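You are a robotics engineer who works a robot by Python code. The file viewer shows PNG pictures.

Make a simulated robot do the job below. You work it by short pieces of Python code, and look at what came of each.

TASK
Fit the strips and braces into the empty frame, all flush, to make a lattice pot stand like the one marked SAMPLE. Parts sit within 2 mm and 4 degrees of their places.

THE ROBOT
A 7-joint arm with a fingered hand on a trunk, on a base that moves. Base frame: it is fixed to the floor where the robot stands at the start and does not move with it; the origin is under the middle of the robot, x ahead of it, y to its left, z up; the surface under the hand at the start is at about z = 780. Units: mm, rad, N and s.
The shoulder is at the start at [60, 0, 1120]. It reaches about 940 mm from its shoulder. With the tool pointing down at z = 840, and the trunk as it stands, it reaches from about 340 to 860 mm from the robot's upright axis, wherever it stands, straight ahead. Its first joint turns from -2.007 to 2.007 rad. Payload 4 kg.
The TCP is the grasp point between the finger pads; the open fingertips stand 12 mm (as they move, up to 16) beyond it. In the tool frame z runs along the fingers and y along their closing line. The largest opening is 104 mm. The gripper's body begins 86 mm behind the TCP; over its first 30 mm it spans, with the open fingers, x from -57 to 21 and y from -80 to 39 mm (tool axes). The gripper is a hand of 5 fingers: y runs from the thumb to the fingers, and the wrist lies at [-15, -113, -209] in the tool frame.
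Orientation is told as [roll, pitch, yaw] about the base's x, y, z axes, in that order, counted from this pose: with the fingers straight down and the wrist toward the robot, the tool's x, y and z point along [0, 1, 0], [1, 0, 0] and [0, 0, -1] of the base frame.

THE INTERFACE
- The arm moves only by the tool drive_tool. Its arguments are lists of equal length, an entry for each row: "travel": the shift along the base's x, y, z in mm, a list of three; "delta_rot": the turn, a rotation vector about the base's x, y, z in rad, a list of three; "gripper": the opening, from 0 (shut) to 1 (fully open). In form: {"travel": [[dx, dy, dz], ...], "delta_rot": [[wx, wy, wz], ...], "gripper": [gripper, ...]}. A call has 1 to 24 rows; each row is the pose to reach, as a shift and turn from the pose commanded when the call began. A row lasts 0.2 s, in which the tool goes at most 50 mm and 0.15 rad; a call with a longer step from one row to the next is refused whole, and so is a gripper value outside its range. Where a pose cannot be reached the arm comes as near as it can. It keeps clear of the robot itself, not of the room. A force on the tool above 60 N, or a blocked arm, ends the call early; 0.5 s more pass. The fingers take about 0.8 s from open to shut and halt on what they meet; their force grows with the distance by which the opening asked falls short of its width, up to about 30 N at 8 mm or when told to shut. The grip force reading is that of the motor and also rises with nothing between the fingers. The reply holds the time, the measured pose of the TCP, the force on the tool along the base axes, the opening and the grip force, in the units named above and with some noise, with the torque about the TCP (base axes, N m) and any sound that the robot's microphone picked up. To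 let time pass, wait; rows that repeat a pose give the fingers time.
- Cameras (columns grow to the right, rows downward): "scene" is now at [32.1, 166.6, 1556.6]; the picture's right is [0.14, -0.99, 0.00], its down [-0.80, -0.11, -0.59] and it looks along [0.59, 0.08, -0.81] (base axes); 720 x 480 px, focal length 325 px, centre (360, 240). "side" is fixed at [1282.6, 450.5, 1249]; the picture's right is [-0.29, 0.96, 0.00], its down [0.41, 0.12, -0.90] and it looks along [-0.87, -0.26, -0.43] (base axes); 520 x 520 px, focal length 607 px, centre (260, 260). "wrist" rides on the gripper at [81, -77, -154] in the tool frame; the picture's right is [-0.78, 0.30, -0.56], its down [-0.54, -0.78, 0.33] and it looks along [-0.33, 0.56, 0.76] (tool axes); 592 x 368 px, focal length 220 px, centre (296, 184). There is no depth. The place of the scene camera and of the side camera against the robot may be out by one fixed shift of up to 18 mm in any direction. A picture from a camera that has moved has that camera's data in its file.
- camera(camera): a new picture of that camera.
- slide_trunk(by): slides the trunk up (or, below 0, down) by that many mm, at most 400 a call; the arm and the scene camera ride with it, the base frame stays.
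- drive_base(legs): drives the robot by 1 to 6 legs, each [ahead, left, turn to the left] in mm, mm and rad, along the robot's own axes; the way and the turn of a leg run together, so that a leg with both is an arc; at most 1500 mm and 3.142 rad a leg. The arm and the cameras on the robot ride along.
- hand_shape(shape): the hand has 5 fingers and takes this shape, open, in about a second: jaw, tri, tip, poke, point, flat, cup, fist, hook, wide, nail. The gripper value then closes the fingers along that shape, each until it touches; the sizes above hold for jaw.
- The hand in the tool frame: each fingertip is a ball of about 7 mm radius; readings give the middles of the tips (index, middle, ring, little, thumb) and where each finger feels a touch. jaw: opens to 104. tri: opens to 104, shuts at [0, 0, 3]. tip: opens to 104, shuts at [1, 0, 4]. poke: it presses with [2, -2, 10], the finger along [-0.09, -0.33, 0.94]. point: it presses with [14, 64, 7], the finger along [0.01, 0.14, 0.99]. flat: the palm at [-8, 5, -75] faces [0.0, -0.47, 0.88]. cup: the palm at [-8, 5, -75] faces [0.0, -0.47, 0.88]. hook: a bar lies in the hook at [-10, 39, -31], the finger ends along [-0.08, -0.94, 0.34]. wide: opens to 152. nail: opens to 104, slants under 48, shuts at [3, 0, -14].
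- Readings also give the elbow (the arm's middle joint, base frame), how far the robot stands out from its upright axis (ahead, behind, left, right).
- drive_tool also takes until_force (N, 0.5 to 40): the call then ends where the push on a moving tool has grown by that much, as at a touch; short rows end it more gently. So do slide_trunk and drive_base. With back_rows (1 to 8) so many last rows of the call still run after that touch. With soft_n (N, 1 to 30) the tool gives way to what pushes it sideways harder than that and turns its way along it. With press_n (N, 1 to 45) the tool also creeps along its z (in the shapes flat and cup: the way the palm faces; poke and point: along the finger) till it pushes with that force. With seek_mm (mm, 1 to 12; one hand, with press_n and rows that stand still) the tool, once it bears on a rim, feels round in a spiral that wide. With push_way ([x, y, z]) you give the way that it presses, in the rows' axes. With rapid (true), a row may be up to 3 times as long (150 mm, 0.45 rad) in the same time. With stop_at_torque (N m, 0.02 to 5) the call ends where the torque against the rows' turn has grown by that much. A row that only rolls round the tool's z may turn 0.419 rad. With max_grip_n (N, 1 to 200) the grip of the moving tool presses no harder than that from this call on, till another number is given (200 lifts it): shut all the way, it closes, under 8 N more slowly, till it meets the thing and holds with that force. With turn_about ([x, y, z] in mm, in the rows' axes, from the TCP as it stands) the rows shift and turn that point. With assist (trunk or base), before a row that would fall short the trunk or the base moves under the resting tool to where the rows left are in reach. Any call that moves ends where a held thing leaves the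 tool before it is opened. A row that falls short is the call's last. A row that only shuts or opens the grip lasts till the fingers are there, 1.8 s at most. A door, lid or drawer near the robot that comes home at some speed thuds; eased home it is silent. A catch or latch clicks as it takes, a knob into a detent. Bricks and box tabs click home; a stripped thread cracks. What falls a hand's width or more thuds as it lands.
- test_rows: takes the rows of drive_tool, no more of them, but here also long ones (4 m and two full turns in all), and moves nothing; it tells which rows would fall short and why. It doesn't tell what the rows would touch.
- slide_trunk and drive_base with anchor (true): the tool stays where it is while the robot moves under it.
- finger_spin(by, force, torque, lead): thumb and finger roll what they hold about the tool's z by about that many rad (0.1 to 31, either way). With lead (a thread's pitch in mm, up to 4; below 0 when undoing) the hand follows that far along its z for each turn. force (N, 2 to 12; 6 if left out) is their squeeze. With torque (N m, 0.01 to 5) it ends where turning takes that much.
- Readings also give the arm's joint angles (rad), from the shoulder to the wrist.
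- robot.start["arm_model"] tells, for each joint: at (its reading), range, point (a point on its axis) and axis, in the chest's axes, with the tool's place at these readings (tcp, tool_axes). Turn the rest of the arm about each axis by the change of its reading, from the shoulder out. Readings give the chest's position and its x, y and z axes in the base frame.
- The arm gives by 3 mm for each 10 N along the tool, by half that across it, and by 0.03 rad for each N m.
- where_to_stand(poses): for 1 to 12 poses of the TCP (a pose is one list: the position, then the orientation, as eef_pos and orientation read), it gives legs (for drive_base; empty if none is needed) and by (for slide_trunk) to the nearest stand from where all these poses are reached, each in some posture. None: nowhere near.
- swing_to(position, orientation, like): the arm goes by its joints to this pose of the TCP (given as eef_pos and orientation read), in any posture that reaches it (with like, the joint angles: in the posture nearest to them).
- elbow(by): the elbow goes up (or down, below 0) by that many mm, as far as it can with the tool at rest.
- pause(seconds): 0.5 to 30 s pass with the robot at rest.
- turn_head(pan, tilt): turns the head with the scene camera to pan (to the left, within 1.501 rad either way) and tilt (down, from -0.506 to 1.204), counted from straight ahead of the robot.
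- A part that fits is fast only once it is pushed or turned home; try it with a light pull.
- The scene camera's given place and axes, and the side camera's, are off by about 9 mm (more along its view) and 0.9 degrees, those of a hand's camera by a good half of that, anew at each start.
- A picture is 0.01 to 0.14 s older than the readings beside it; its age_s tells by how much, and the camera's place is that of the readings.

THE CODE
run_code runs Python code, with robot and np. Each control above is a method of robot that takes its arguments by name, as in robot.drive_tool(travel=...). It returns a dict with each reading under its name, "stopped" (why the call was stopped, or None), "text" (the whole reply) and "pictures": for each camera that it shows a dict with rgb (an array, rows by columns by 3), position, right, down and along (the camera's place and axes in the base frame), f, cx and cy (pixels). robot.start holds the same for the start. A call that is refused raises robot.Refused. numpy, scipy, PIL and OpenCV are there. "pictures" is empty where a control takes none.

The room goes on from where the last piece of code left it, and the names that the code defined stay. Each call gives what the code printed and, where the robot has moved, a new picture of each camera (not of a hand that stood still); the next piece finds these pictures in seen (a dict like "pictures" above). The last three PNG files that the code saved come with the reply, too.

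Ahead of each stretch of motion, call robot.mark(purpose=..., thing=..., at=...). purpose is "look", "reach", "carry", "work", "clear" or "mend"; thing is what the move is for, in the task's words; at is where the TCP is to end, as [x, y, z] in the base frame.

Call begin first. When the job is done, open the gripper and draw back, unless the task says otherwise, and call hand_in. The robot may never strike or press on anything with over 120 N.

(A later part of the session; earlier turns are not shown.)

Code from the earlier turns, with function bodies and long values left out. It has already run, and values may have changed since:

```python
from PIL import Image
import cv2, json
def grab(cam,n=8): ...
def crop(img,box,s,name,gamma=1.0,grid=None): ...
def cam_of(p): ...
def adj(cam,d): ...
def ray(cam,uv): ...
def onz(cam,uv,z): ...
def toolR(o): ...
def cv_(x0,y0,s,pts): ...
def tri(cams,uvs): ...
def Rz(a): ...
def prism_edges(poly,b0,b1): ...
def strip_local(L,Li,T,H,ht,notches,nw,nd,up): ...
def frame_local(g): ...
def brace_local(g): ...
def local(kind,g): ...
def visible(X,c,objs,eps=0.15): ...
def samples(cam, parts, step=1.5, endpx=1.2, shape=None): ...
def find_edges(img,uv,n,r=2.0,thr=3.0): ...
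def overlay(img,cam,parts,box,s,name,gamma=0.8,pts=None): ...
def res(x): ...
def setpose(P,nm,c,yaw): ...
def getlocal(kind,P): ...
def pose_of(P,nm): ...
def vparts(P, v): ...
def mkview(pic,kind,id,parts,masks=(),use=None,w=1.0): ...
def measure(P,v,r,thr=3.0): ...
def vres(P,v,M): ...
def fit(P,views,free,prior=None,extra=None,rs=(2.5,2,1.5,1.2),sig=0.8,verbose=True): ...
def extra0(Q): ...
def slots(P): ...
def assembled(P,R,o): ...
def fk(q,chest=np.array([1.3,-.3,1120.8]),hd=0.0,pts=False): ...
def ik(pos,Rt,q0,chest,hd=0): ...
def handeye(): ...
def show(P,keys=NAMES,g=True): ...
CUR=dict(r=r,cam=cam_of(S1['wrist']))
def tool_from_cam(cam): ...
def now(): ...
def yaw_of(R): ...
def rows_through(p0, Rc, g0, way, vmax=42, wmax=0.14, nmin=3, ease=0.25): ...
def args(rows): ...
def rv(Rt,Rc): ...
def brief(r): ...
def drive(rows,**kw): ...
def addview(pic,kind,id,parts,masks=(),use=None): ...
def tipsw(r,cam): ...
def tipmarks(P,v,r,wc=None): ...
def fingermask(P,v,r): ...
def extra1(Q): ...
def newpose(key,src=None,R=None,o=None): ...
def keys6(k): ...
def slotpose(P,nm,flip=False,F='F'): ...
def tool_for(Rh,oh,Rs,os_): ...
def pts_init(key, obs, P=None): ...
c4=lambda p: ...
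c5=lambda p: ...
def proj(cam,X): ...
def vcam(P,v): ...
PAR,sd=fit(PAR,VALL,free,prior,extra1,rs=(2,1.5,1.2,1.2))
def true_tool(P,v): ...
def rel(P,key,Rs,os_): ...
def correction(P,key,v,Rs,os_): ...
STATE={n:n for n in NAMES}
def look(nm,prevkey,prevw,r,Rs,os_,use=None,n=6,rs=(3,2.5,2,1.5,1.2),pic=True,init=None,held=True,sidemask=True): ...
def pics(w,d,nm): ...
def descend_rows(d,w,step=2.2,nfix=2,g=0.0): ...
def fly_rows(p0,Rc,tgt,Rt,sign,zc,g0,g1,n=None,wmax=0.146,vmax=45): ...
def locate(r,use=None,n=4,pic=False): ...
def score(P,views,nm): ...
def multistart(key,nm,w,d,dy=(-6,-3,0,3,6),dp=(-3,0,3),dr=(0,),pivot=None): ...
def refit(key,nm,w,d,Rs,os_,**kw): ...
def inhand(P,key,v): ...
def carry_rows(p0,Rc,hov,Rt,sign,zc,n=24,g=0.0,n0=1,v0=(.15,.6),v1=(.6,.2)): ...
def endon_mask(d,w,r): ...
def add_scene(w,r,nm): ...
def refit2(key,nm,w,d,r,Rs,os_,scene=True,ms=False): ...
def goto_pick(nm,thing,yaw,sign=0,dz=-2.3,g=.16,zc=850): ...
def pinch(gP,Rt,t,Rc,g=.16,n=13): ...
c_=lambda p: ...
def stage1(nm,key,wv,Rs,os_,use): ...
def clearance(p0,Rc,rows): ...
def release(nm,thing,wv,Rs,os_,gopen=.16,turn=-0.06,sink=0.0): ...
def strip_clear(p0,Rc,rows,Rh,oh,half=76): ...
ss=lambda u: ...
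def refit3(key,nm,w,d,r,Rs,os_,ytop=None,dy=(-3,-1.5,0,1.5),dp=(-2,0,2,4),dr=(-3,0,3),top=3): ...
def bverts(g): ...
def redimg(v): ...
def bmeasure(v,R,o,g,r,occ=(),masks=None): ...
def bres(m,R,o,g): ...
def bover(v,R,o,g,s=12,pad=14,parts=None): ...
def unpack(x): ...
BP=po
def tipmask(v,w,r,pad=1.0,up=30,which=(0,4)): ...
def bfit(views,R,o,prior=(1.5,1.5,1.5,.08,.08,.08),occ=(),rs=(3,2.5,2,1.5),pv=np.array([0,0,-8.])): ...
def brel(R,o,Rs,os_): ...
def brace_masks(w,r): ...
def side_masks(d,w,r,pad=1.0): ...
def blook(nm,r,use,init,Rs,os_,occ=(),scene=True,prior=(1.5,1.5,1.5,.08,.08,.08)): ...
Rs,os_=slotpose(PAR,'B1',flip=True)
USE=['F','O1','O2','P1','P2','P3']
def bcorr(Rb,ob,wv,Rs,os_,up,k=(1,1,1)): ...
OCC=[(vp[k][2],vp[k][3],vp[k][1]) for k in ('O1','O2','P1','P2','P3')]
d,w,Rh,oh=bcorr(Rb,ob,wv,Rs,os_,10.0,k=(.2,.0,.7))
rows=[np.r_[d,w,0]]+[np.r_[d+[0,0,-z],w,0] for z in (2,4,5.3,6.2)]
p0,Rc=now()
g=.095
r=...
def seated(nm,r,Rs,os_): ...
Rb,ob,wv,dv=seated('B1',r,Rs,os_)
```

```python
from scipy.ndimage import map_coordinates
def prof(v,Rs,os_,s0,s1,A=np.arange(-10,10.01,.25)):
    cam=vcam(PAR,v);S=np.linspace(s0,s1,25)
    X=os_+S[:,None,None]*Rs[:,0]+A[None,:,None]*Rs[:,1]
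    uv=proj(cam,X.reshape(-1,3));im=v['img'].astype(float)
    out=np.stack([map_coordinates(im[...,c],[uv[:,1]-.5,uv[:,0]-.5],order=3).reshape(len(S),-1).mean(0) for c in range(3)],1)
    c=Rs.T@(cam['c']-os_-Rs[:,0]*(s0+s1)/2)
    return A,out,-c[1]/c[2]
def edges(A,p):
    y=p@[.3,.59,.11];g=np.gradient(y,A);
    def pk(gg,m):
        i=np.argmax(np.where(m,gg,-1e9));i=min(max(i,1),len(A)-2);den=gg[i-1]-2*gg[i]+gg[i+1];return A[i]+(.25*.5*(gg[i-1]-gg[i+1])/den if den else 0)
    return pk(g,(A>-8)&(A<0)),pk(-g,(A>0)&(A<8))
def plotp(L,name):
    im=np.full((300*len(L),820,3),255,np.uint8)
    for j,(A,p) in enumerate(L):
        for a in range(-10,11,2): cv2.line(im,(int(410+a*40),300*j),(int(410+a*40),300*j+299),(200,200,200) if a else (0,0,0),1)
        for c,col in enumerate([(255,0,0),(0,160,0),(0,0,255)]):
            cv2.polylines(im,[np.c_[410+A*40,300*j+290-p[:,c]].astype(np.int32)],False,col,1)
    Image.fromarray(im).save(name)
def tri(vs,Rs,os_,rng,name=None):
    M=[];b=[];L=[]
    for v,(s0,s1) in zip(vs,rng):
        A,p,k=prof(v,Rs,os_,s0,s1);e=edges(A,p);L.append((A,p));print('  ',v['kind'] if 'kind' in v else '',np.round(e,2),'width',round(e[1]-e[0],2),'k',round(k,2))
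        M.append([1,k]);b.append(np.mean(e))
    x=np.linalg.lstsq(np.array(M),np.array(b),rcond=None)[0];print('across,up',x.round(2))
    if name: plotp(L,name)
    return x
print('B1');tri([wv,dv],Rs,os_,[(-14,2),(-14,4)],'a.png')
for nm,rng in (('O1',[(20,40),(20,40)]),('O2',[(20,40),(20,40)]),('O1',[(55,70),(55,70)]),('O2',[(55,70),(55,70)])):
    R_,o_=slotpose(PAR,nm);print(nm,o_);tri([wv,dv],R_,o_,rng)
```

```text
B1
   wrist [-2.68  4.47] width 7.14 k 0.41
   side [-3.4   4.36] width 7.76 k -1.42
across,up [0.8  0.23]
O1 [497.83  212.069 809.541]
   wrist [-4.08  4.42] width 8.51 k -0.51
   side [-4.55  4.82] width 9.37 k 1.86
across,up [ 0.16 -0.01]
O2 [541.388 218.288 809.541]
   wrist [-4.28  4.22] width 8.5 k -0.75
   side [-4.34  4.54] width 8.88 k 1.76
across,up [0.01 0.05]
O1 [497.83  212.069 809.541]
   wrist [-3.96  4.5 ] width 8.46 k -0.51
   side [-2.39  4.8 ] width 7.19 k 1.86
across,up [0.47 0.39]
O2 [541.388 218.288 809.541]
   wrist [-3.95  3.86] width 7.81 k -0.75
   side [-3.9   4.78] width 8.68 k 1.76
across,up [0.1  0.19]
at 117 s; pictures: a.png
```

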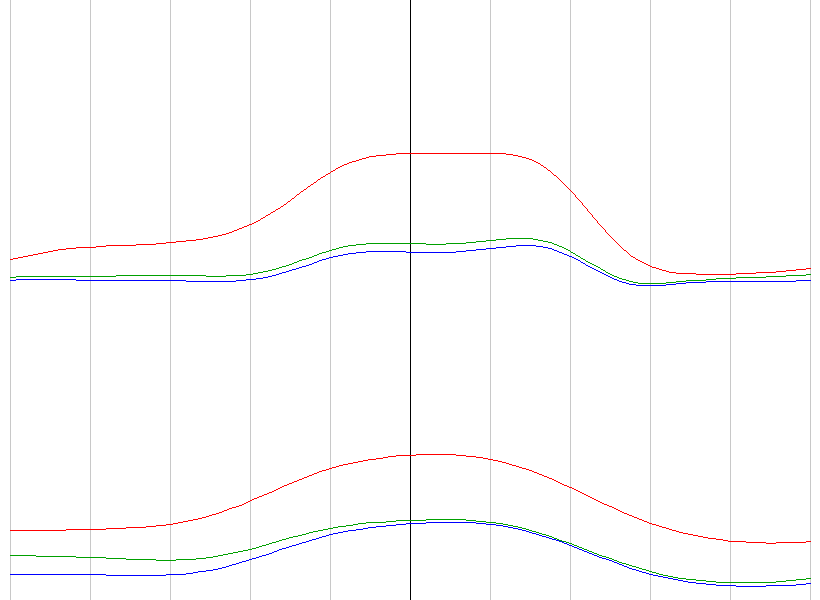

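```python
Rb2,ob2=BP['B2']
Rt=toolR([0,np.radians(-4.5),np.radians(71.1-90)])
p0,Rc=now()
grip=ob2-Rt@np.array([0.8,-1.0,-4.6]);hov=grip+[0,0,24];print(grip,hov)
rows=fly_rows(p0,Rc,hov,Rt,0,858,.16,.16)
n=len(rows);k=np.arange(1,n+1);print(n)
print(clearance(p0,Rc,rows))
ux=ss(np.clip(k/(n-3),0,1));uy=ss(np.clip((k-1.5)/(n-2.5),0,1))
rows[:,0]=(hov-p0)[0]*ux;rows[:,1]=(hov-p0)[1]*uy
print(clearance(p0,Rc,rows))
print(rows.round(2),np.linalg.norm(np.diff(rows[:,:3],axis=0),axis=1).round())
tr=robot.test_rows(**args(rows));print(tr['text'])
```

```text
[746.678 488.004 804.408] [746.678 488.004 828.408]
13 rows; max turn 0.099 max step 39.7
13
[154. 144. 125. 102.  77.  51.  43.  56.  48.  56.  66.  76.  77.]
[158. 157. 144. 124.  98.  71.  58.  75.  66.  68.  73.  77.  77.]
[[  6.26   0.     5.75   0.    -0.    -0.06   0.16]
 [ 23.24   1.58  10.81   0.    -0.    -0.16   0.16]
 [ 48.27  13.26  14.34   0.    -0.    -0.26   0.16]
 [ 78.66  34.25  15.51   0.    -0.    -0.35   0.16]
 [111.74  62.07  15.51   0.    -0.    -0.45   0.16]
 [144.81  94.22  15.51   0.    -0.    -0.55   0.16]
 [175.2  128.24  15.51   0.01  -0.    -0.65   0.16]
 [200.23 161.64  15.51   0.01  -0.    -0.75   0.16]
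 [217.22 191.94  14.88   0.01  -0.    -0.85   0.16]
 [223.47 216.65  10.94   0.01  -0.    -0.95   0.16]
 [223.47 233.3    4.17   0.01   0.    -1.04   0.16]
 [223.47 239.4   -4.49   0.01   0.    -1.12   0.16]
 [223.47 239.4  -14.09   0.01   0.    -1.14   0.16]] [18. 28. 37. 43. 46. 46. 42. 35. 26. 18. 11. 10.]
every row is in reach
fingertips at the last pose, as now bent (base frame): [[762.0, 482.0, 826.0], [735.0, 482.0, 878.0], [728.0, 467.0, 886.0], [722.0, 456.0, 891.0], [729.0, 492.0, 824.0]]
at 117 s; pictures: scene, wrist, side
```

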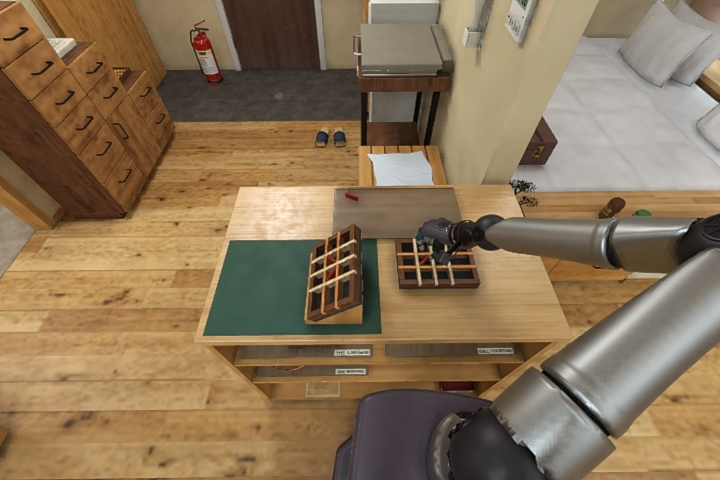

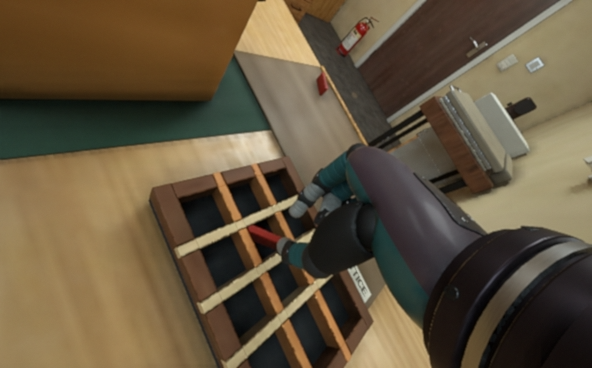

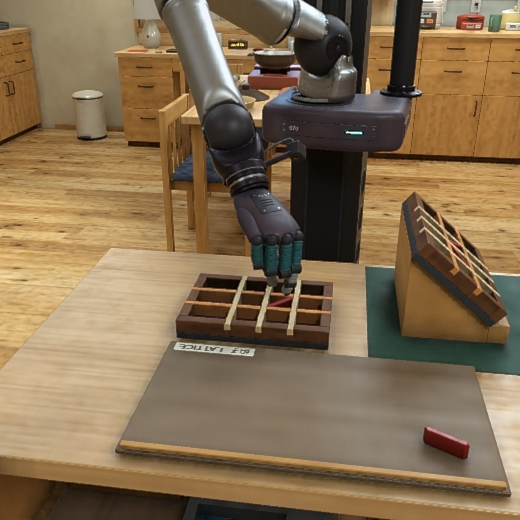

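```python
robot.mark(purpose="reach",thing="second brace",at=grip.round(1).tolist())
r=drive(rows)
Rb,ob,wv,dv=blook('B2',r,[],lambda t,R:(Rb2,ob2),Rb2,ob2)
```

```text
{'stopped': None, 'time_s': 121.0, 'eef_pos': [747.3, 488.0, 828.7], 'orientation': [-0.006, -0.074, -0.327], 'wrist_force': [0.0, -0.1, 0.4], 'ft_torque': [0.03, -0.01, 0.01], 'gripper_width': 18.7, 'grip_force': 0.0}
['fingertips: [[-0.6, 15.2, 4.5], [-8.8, -4.2, -48.3], [-24.8, -7.4, -56.0], [-36.6, -8.1, -62.3], [-0.6, -17.4, 3.1]]', 'joint angles: [-0.663, 1.48, -0.637, 0.578, 0.03, 0.695, 1.038]', 'elbow: [308.7, 415.4, 1157.1]', "joints allow a turn about the tool's z of: [0.349, -1.396]"]
tool [747.593 487.806 829.304] [ -0.293  -4.273 -18.734]
predicted along,across,up [0. 0. 0.] roll,pitch,yaw [0. 0. 0.] bottom centre [  0.   0. -20.]
n [75, 100] mad [0.16, 0.08] sd [0.119 0.101 0.111 0.648 0.531 0.45 ]
measured along,across,up [ 0.48 -0.84  0.76] roll,pitch,yaw [-0.1   0.21 -0.17] bottom centre [  0.4   -0.87 -19.24]
in hand [ 1.27  -2.905 19.455] [ 4.17  -0.057 89.659]
at 121 s; pictures: scene, wrist, side, a.png, b.png
```

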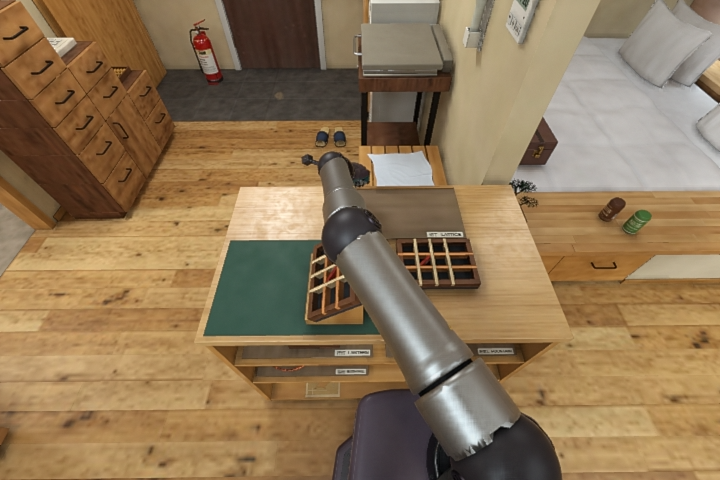

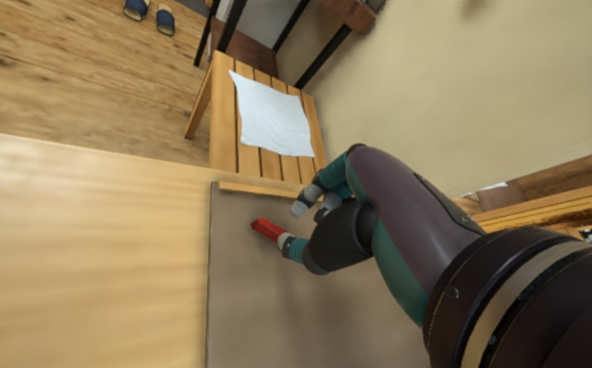

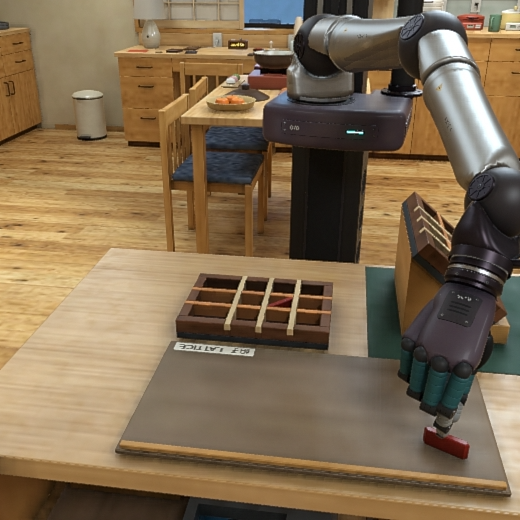

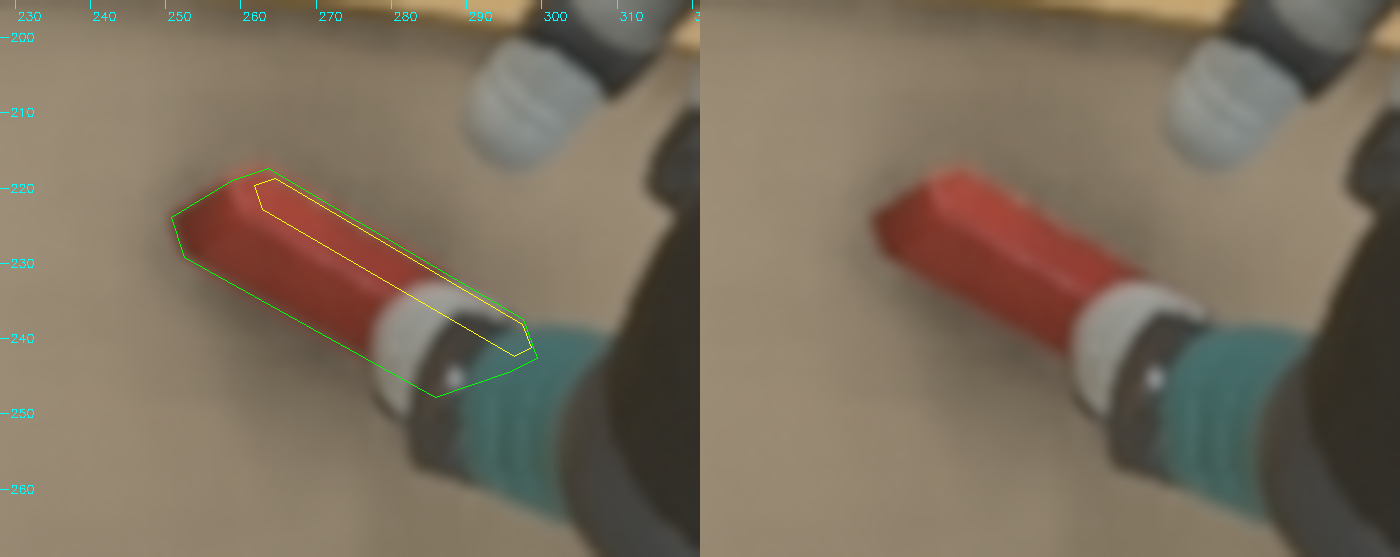

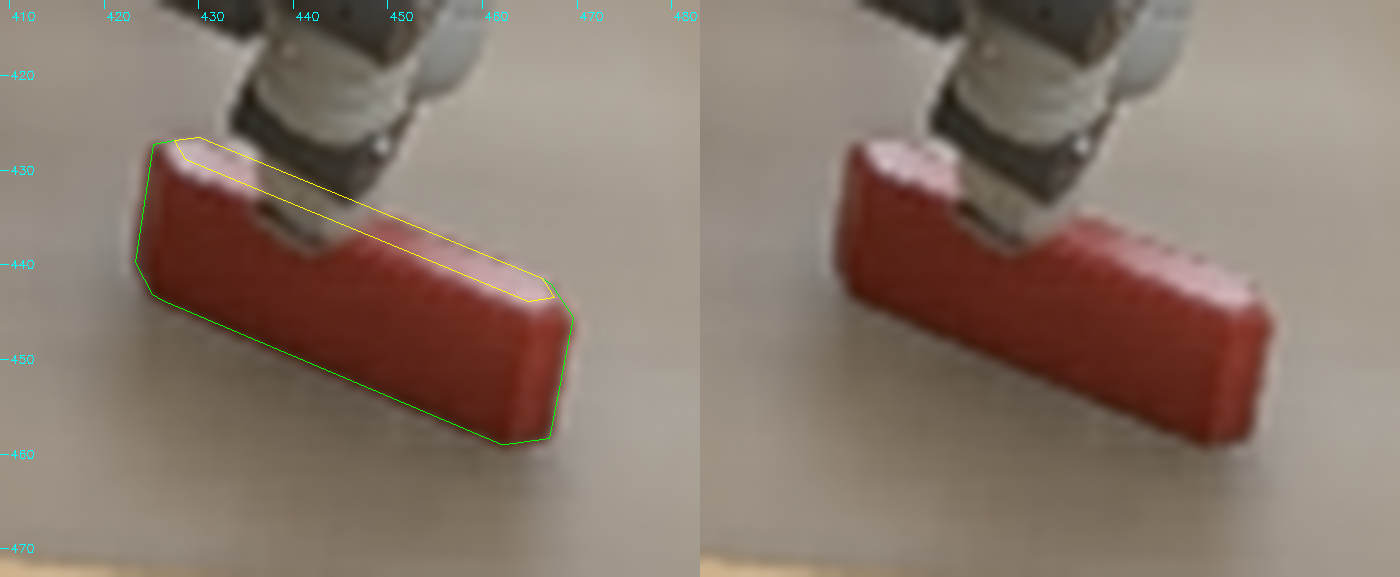

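```python
t,R=true_tool(PAR,wv)
d=ob-R@np.array([0.8,-0.8,-4.5])-t;print(d)
rows=[np.r_[d[:2]*.7,-7,0,0,0,.16],np.r_[d[:2],-15,0,0,0,.16],np.r_[d[:2],d[2]+3,0,0,0,.16],np.r_[d,0,0,0,.13]]
r=drive(rows,until_force=3)
Rb_,ob_=Rb,ob
Rb,ob,wv,dv=blook('B2',r,[],lambda t,R:(Rb_,ob_),Rb2,ob2)
```

```text
[ -0.185   0.43  -24.048]
{'stopped': None, 'time_s': 122.6, 'eef_pos': [746.4, 486.7, 805.1], 'orientation': [-0.006, -0.074, -0.327], 'wrist_force': [-0.3, 0.1, -0.1], 'ft_torque': [0.01, 0.03, 0.01], 'gripper_width': 11.6, 'grip_force': 0.0}
['fingertips: [[1.5, 13.2, 3.7], [-8.8, -4.2, -48.3], [-25.0, -7.0, -56.5], [-36.4, -8.1, -63.5], [0.9, -12.6, 3.2]]', 'joint angles: [-0.654, 1.531, -0.642, 0.545, 0.028, 0.682, 1.065]', 'elbow: [310.1, 409.5, 1138.7]', "joints allow a turn about the tool's z of: [0.175, -1.396]"]
tool [746.013 486.356 804.786] [ -0.297  -4.323 -18.732]
predicted along,across,up [ 0.48 -0.84  0.76] roll,pitch,yaw [-0.1   0.21 -0.17] bottom centre [  0.4   -0.87 -19.24]
n [75, 75] mad [0.09, 0.11] sd [0.123 0.106 0.149 0.793 0.647 0.439]
measured along,across,up [ 0.25 -2.54 -0.16] roll,pitch,yaw [3.68 0.04 0.73] bottom centre [  0.23  -1.26 -20.12]
in hand [ 2.799  1.584 -3.877] [ 8.005 -0.322 90.541]
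at 123 s; pictures: scene, wrist, side, a.png, b.png
```

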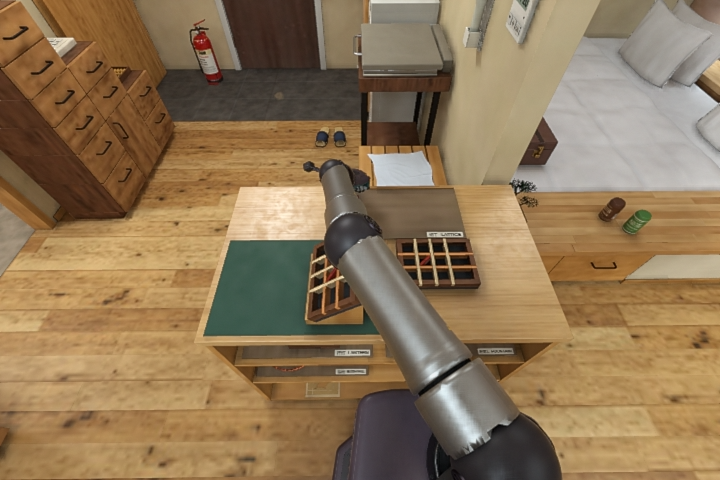

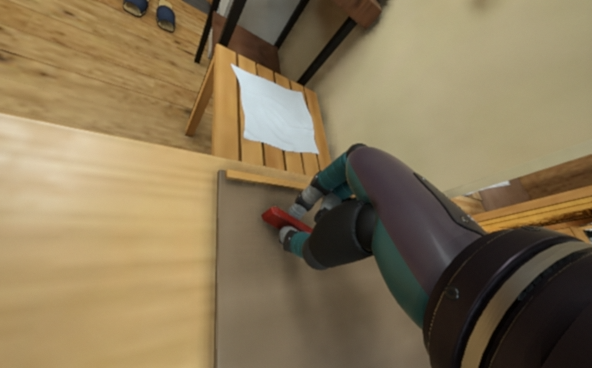

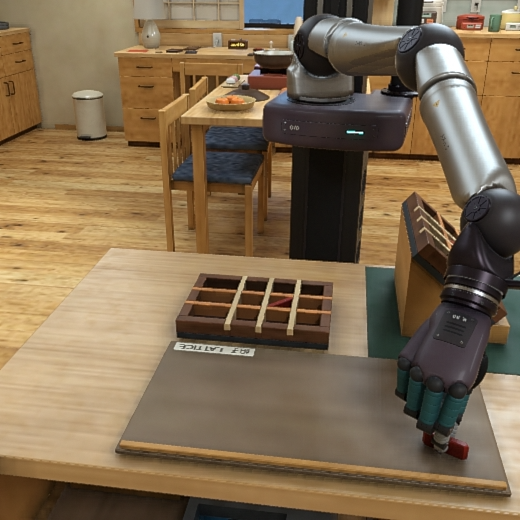

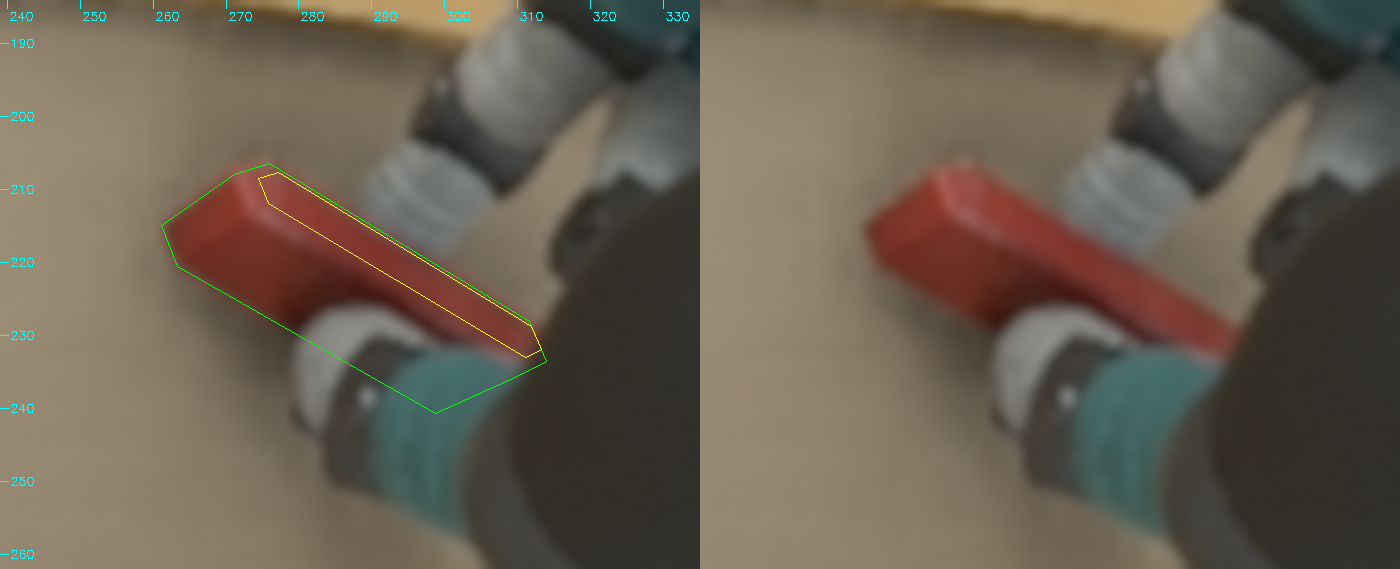

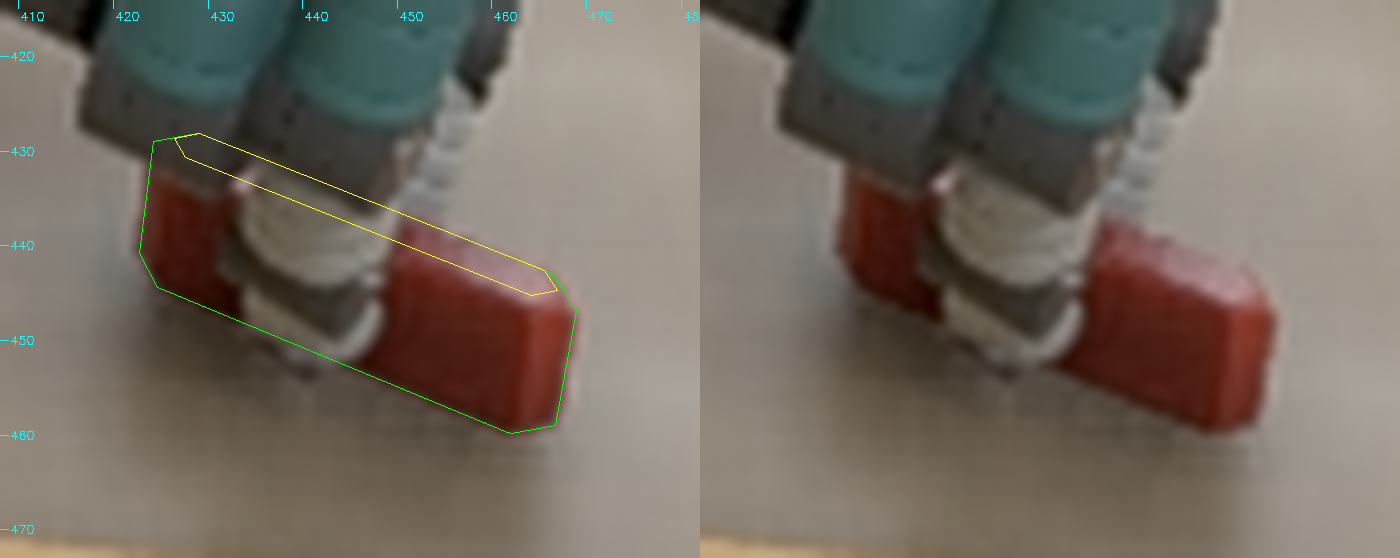

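```python
t,R=true_tool(PAR,wv)
d=R@np.array([1.5,1.0,0.0]);d[2]=-0.3;print(d)
rows=[np.r_[d,0,0,0,.13],np.r_[d,0,0,0,0]]
r=drive(rows,max_grip_n=4.5)
Rb,ob,wv,dv=blook('B2',r,[],lambda t,R:(Rb_,ob_),Rb2,ob2)
```

```text
[ 1.427  1.1   -0.3  ]
{'stopped': None, 'time_s': 124.0, 'eef_pos': [747.4, 488.0, 804.8], 'orientation': [-0.006, -0.074, -0.327], 'wrist_force': [-0.3, -0.6, -0.9], 'ft_torque': [-0.01, -0.01, 0.01], 'gripper_width': 0.6, 'grip_force': 4.0}
['fingertips: [[2.1, 9.0, 4.9], [-7.4, -3.9, -52.5], [-25.0, -6.4, -60.3], [-35.8, -7.3, -66.0], [0.0, -9.2, 3.6]]', 'touch: [[0.9, 4.7, 4.0], -, -, -, [1.5, -3.1, 3.7]]', 'joint angles: [-0.649, 1.538, -0.642, 0.529, 0.028, 0.691, 1.065]', 'elbow: [311.2, 411.6, 1140.9]', "joints allow a turn about the tool's z of: [0.175, -1.396]"]
tool [747.629 489.213 804.058] [ -0.231  -4.365 -18.706]
predicted along,across,up [ 0.48 -0.84  0.76] roll,pitch,yaw [-0.1   0.21 -0.17] bottom centre [  0.4   -0.87 -19.24]
n [66, 75] mad [0.18, 0.19] sd [0.187 0.12  0.173 0.933 0.751 0.554]
measured along,across,up [ 0.89 -3.08 -0.02] roll,pitch,yaw [ 1.67 -0.21  4.61] bottom centre [  0.95  -2.49 -20.01]
in hand [ 0.218  1.579 -4.735] [ 5.999 -0.844 94.356]
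at 124 s; pictures: scene, wrist, side, a.png, b.png
```

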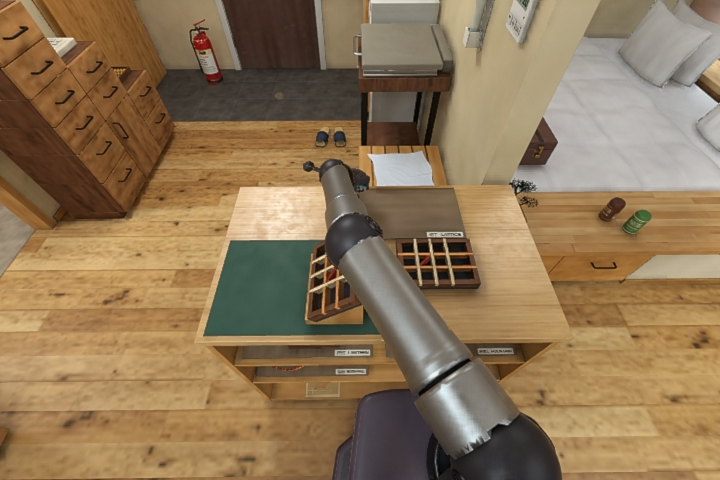

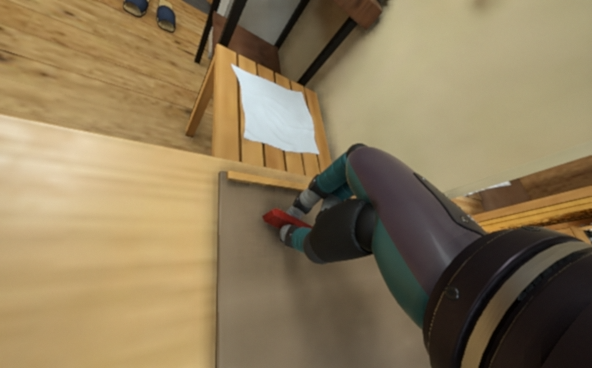

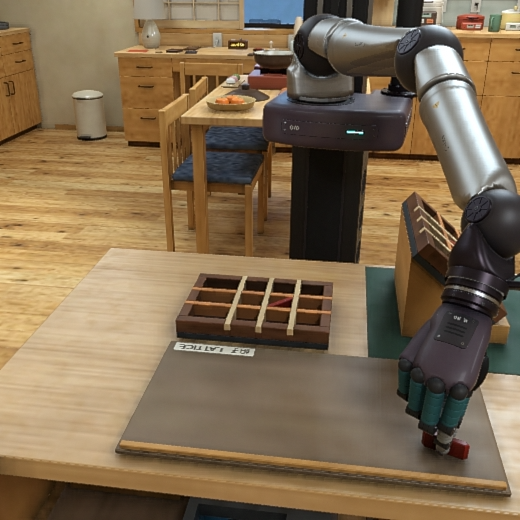

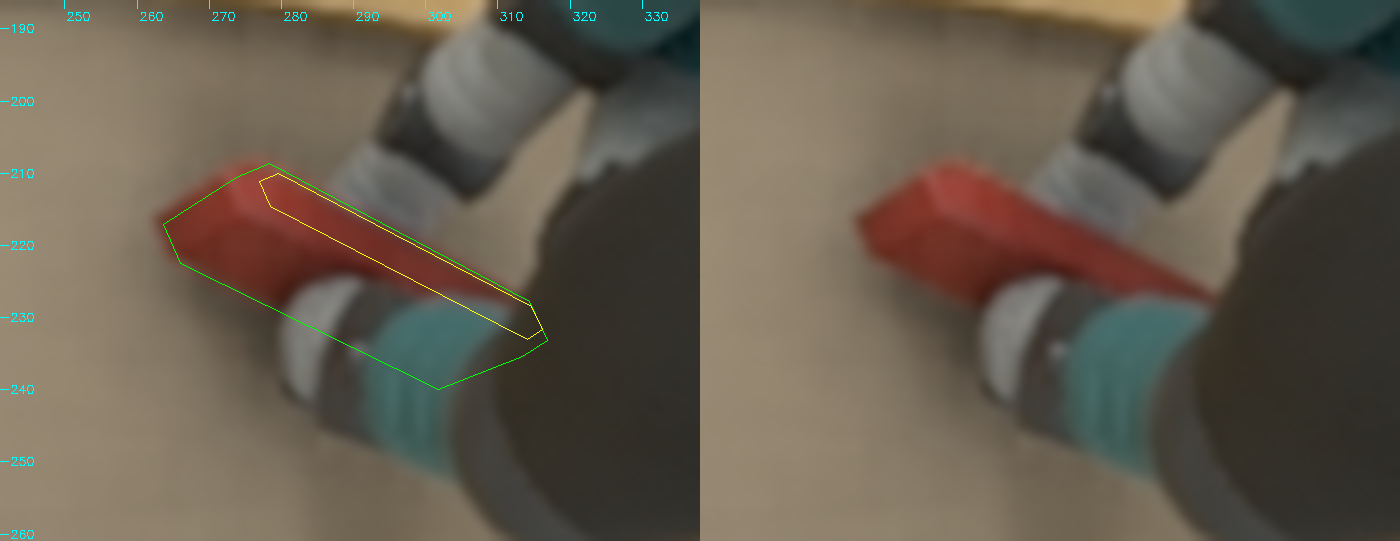

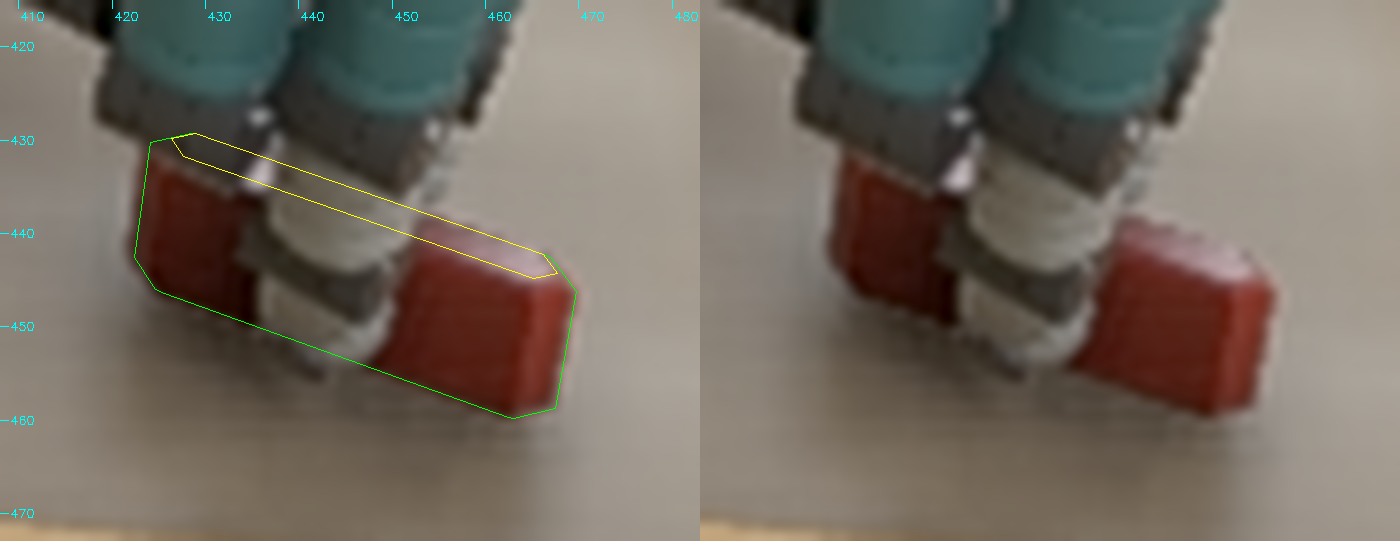

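```python
t,R=true_tool(PAR,wv);p0,Rc=now()
Rh=R.T@Rz(np.radians(75.3));oh=np.array([1.0,1.0,-4.8])
Rs,os_=slotpose(PAR,'B2');print(os_,np.degrees(np.arctan2(Rs[1,0],Rs[0,0])))
hov,Rt=tool_for(Rh,oh,Rs,os_+[0,0,28]);print(hov,np.degrees(yaw_of(Rt)))
rows=carry_rows(p0,Rc,hov,Rt,0,850,n=16)
n=len(rows);k=np.arange(1,n+1)
print(clearance(p0,Rc,rows))
ux=ss(np.clip((k-4.5)/(n-5.5),0,1));uy=ss(np.clip((k-1.5)/(n-4.5),0,1))
rows[:,0]=(hov-p0)[0]*ux;rows[:,1]=(hov-p0)[1]*uy
sr=ss(np.clip((k-3)/(n-4),0,1));rows[:,3:6]=rows[-1,3:6]*sr[:,None]
print(clearance(p0,Rc,rows));print(strip_clear(p0,Rc,rows,Rh,oh,24))
print(rows.round(2),np.linalg.norm(np.diff(rows[:,:3],axis=0),axis=1).round())
print(robot.test_rows(**args(rows))['text'])
```

```text
[521.305 203.299 809.541] 53.12526226492453
[520.16  202.942 832.683] [ -0.231  -4.365 -40.88 ]
max turn 0.0308 max step 42.1
[ 78.  79.  78.  75.  65.  43.  39.  50.  50.  53.  72.  88. 101. 108. 108. 103.]
[ 78.  79.  78.  75.  70.  63.  76.  97.  77.  91. 106. 115. 115. 112. 108. 103.]
[215. 215. 215. 215. 214. 213. 212. 211. 208. 206. 198. 190. 178. 166. 150. 140. 135. 140. 153. 167. 177. 188. 194. 200. 202. 203. 202. 201. 201. 200. 200.
 200.]
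[[  -0.     -0.      9.      0.      0.     -0.      0.  ]
 [  -0.     -1.58   25.      0.      0.     -0.      0.  ]
 [  -0.    -13.34   42.      0.      0.     -0.      0.  ]
 [  -0.    -34.7    44.94    0.      0.     -0.01    0.  ]
 [  -1.5   -63.41   45.94    0.      0.     -0.03    0.  ]
 [ -12.6   -97.2    45.94    0.      0.     -0.06    0.  ]
 [ -32.54 -133.81   45.94    0.      0.     -0.1     0.  ]
 [ -58.97 -170.98   45.94    0.      0.     -0.15    0.  ]
 [ -89.53 -206.46   45.94    0.      0.     -0.19    0.  ]
 [-121.85 -237.99   45.94    0.      0.     -0.24    0.  ]
 [-153.59 -263.31   45.94    0.      0.     -0.29    0.  ]
 [-182.37 -280.15   45.19    0.      0.     -0.33    0.  ]
 [-205.85 -286.27   43.27    0.      0.     -0.36    0.  ]
 [-221.67 -286.27   40.63    0.      0.     -0.38    0.  ]
 [-227.47 -286.27   35.84    0.      0.     -0.39    0.  ]
 [-227.47 -286.27   28.63    0.      0.     -0.39    0.  ]] [16. 21. 22. 29. 36. 42. 46. 47. 45. 41. 33. 24. 16.  8.  7.]
every row is in reach
fingertips at the last pose, as now bent (base frame): [[529.0, 197.0, 829.0], [509.0, 201.0, 885.0], [495.0, 191.0, 893.0], [487.0, 184.0, 898.0], [514.0, 208.0, 829.0]]
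at 124 s; pictures: scene, wrist, side
```

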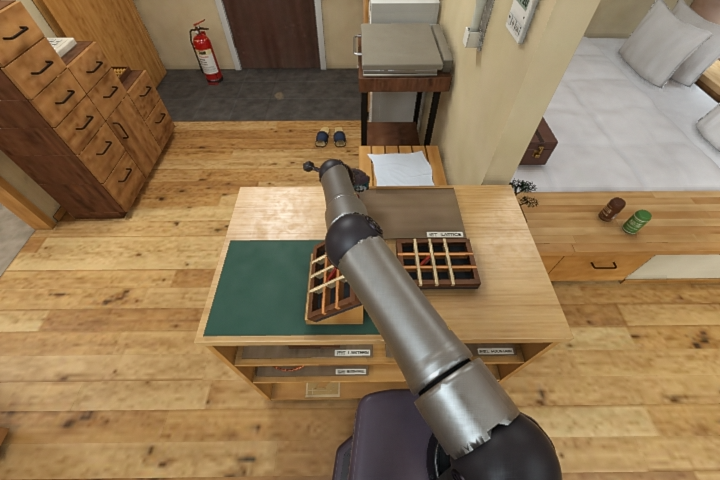

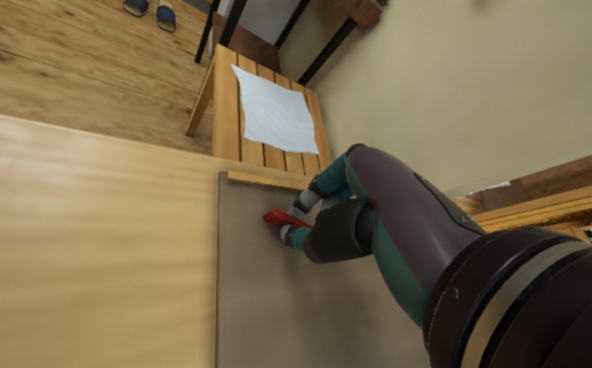

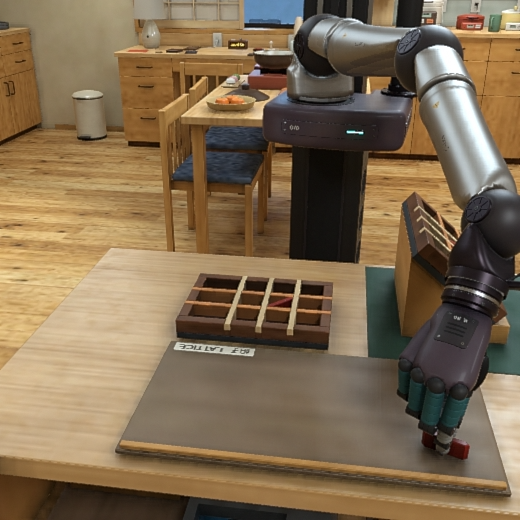

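```python
robot.mark(purpose="carry",thing="second brace",at=(hov-[0,0,26]).round(1).tolist())
r=drive(rows)
Rb,ob,wv,dv=blook('B2',r,USE,lambda t,R:(R@Rh,t+R@oh),Rs,os_,occ=OCC)
```

```text
{'stopped': None, 'time_s': 127.7, 'eef_pos': [519.6, 201.3, 833.8], 'orientation': [-0.006, -0.084, -0.718], 'wrist_force': [-0.4, -0.2, 0.0], 'ft_torque': [0.02, 0.02, 0.02], 'gripper_width': 0.0, 'grip_force': 4.8}
['fingertips: [[2.1, 9.0, 4.9], [-7.6, -2.5, -55.7], [-25.0, -6.1, -62.7], [-37.1, -6.7, -67.6], [1.8, -9.0, 4.2]]', 'touch: [[2.2, 4.8, 4.5], -, -, -, [1.9, -2.6, 3.4]]', 'joint angles: [-0.845, 1.07, -0.794, 1.934, 0.136, 0.002, 1.08]', 'elbow: [236.3, 428.5, 1296.2]', "joints allow a turn about the tool's z of: [2.793, -6.283]"]
tool [519.887 202.673 833.292] [ -0.448  -4.83  -41.274]
n 2345 mad 0.281 prior chi2 5.6
predicted along,across,up [-1.73  0.92 29.54] roll,pitch,yaw [-0.19  0.18 -0.46] bottom centre [-1.79  0.85  9.54]
n [69, 36] mad [0.11, 0.16] sd [0.191 0.206 0.292 1.043 1.197 0.769]
measured along,across,up [-0.26  0.56 29.61] roll,pitch,yaw [ 0.42  0.64 -2.42] bottom centre [-0.48  0.71  9.61]
in hand [ 2.484  1.245 -4.855] [ 4.96   0.094 92.076]
at 128 s; pictures: scene, wrist, side, a.png, b.png
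```

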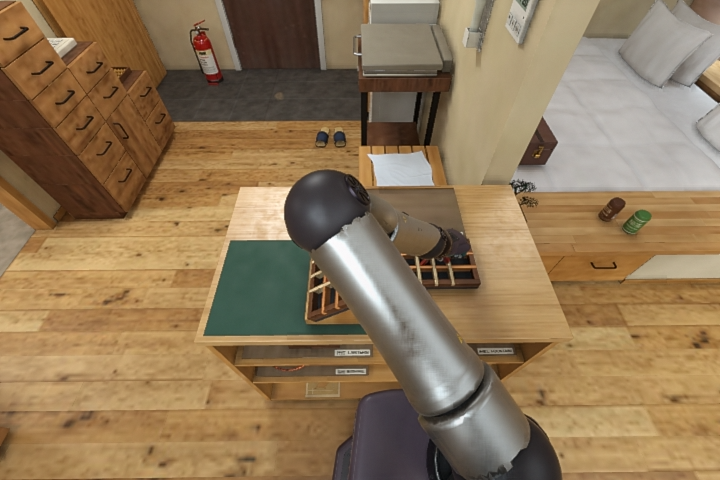

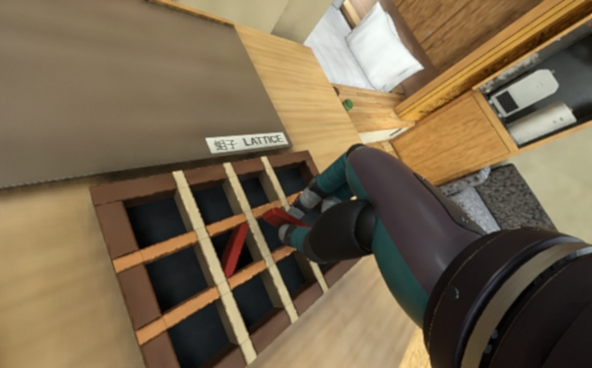

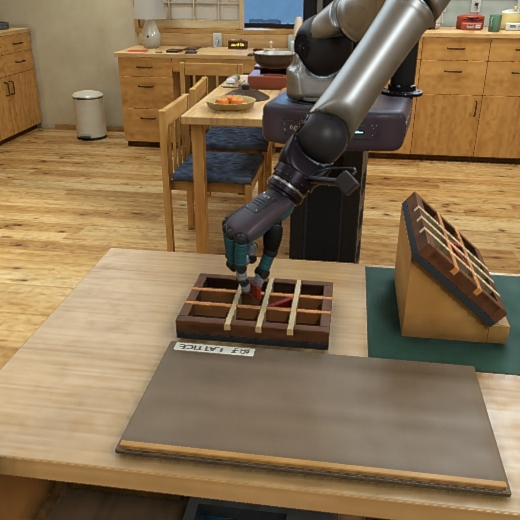

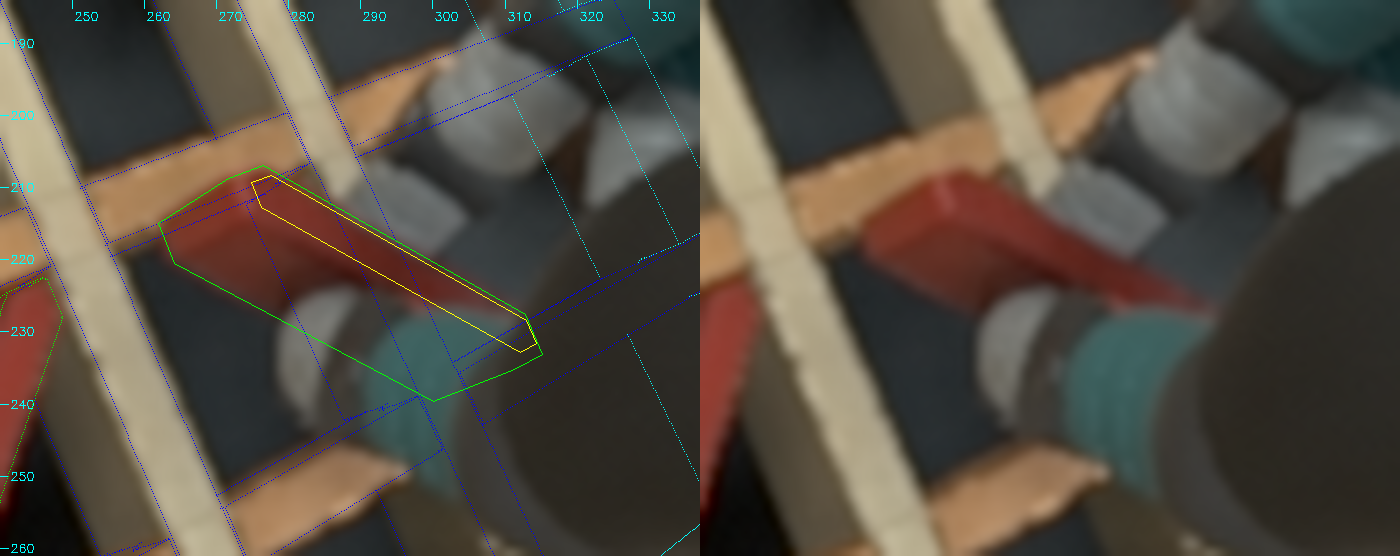

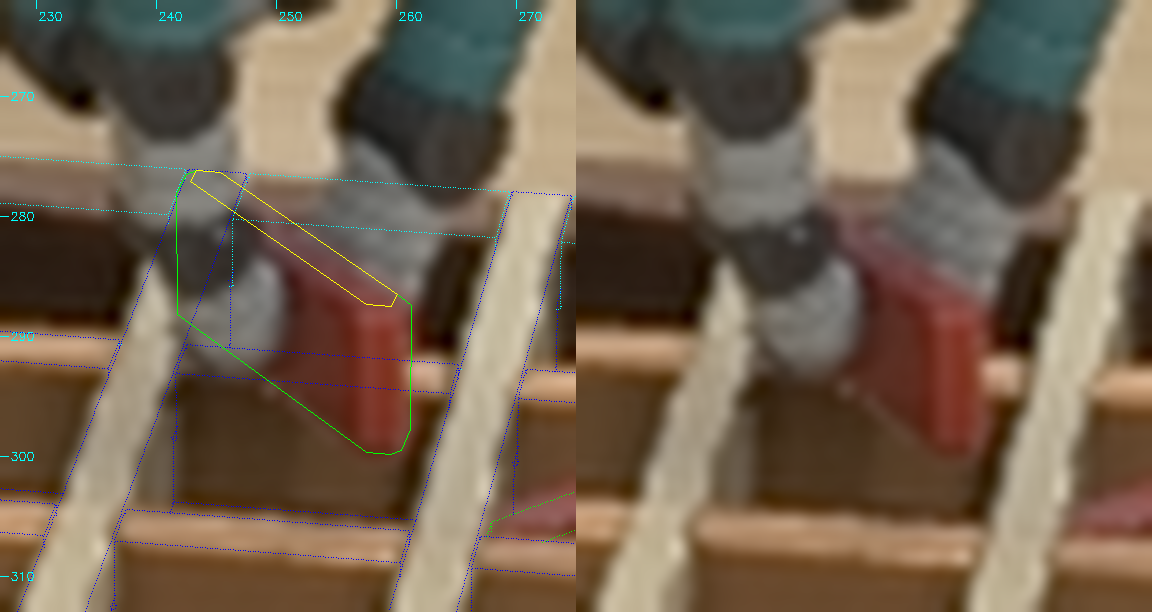

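```python
d,w,Rh,oh=bcorr(Rb,ob,wv,Rs,os_,22.8,k=(.4,.4,.85));print(d,np.degrees(w))
rows=[np.r_[d*[.6,.6,.4],w*.6,0],np.r_[d,w,0]]
r=drive(rows,until_force=2.5)
Rb,ob,wv,dv=blook('B2',r,USE,lambda t,R:(R@Rh,t+R@oh),Rs,os_,occ=OCC)
```

```text
[ 0.771 -0.164 -6.82 ] [ 0.105 -0.289  2.061]
{'stopped': None, 'time_s': 128.5, 'eef_pos': [521.1, 202.4, 826.4], 'orientation': [0.003, -0.084, -0.686], 'wrist_force': [-0.1, 1.2, 0.1], 'ft_torque': [-0.01, 0.0, 0.0], 'gripper_width': 0.0, 'grip_force': 4.4}
['fingertips: [[2.1, 9.0, 4.9], [-7.6, -2.5, -55.7], [-25.0, -6.1, -62.7], [-37.1, -6.7, -67.6], [1.8, -9.0, 4.2]]', 'touch: [[2.5, 4.7, 4.2], -, -, -, [1.3, -3.4, 3.5]]', 'joint angles: [-0.82, 1.073, -0.77, 1.943, 0.122, -0.051, 1.065]', 'elbow: [241.9, 424.8, 1294.4]', "joints allow a turn about the tool's z of: [2.793, -6.283]"]
tool [519.879 201.917 826.943] [ -0.021  -4.866 -39.257]
n 2405 mad 0.263 prior chi2 3.2
predicted along,across,up [-0.05  0.28 22.68] roll,pitch,yaw [ 0.4   0.22 -0.41] bottom centre [-0.12  0.42  2.68]
n [71, 37] mad [0.13, 0.2] sd [0.206 0.214 0.27  1.114 1.21  0.86 ]
measured along,across,up [ 0.17  0.63 22.62] roll,pitch,yaw [-1.13  0.76 -5.23] bottom centre [-0.11  0.25  2.62]
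in hand [ 2.689  0.885 -4.821] [ 3.394  0.966 87.297]
at 128 s; pictures: scene, wrist, side, a.png, b.png
```

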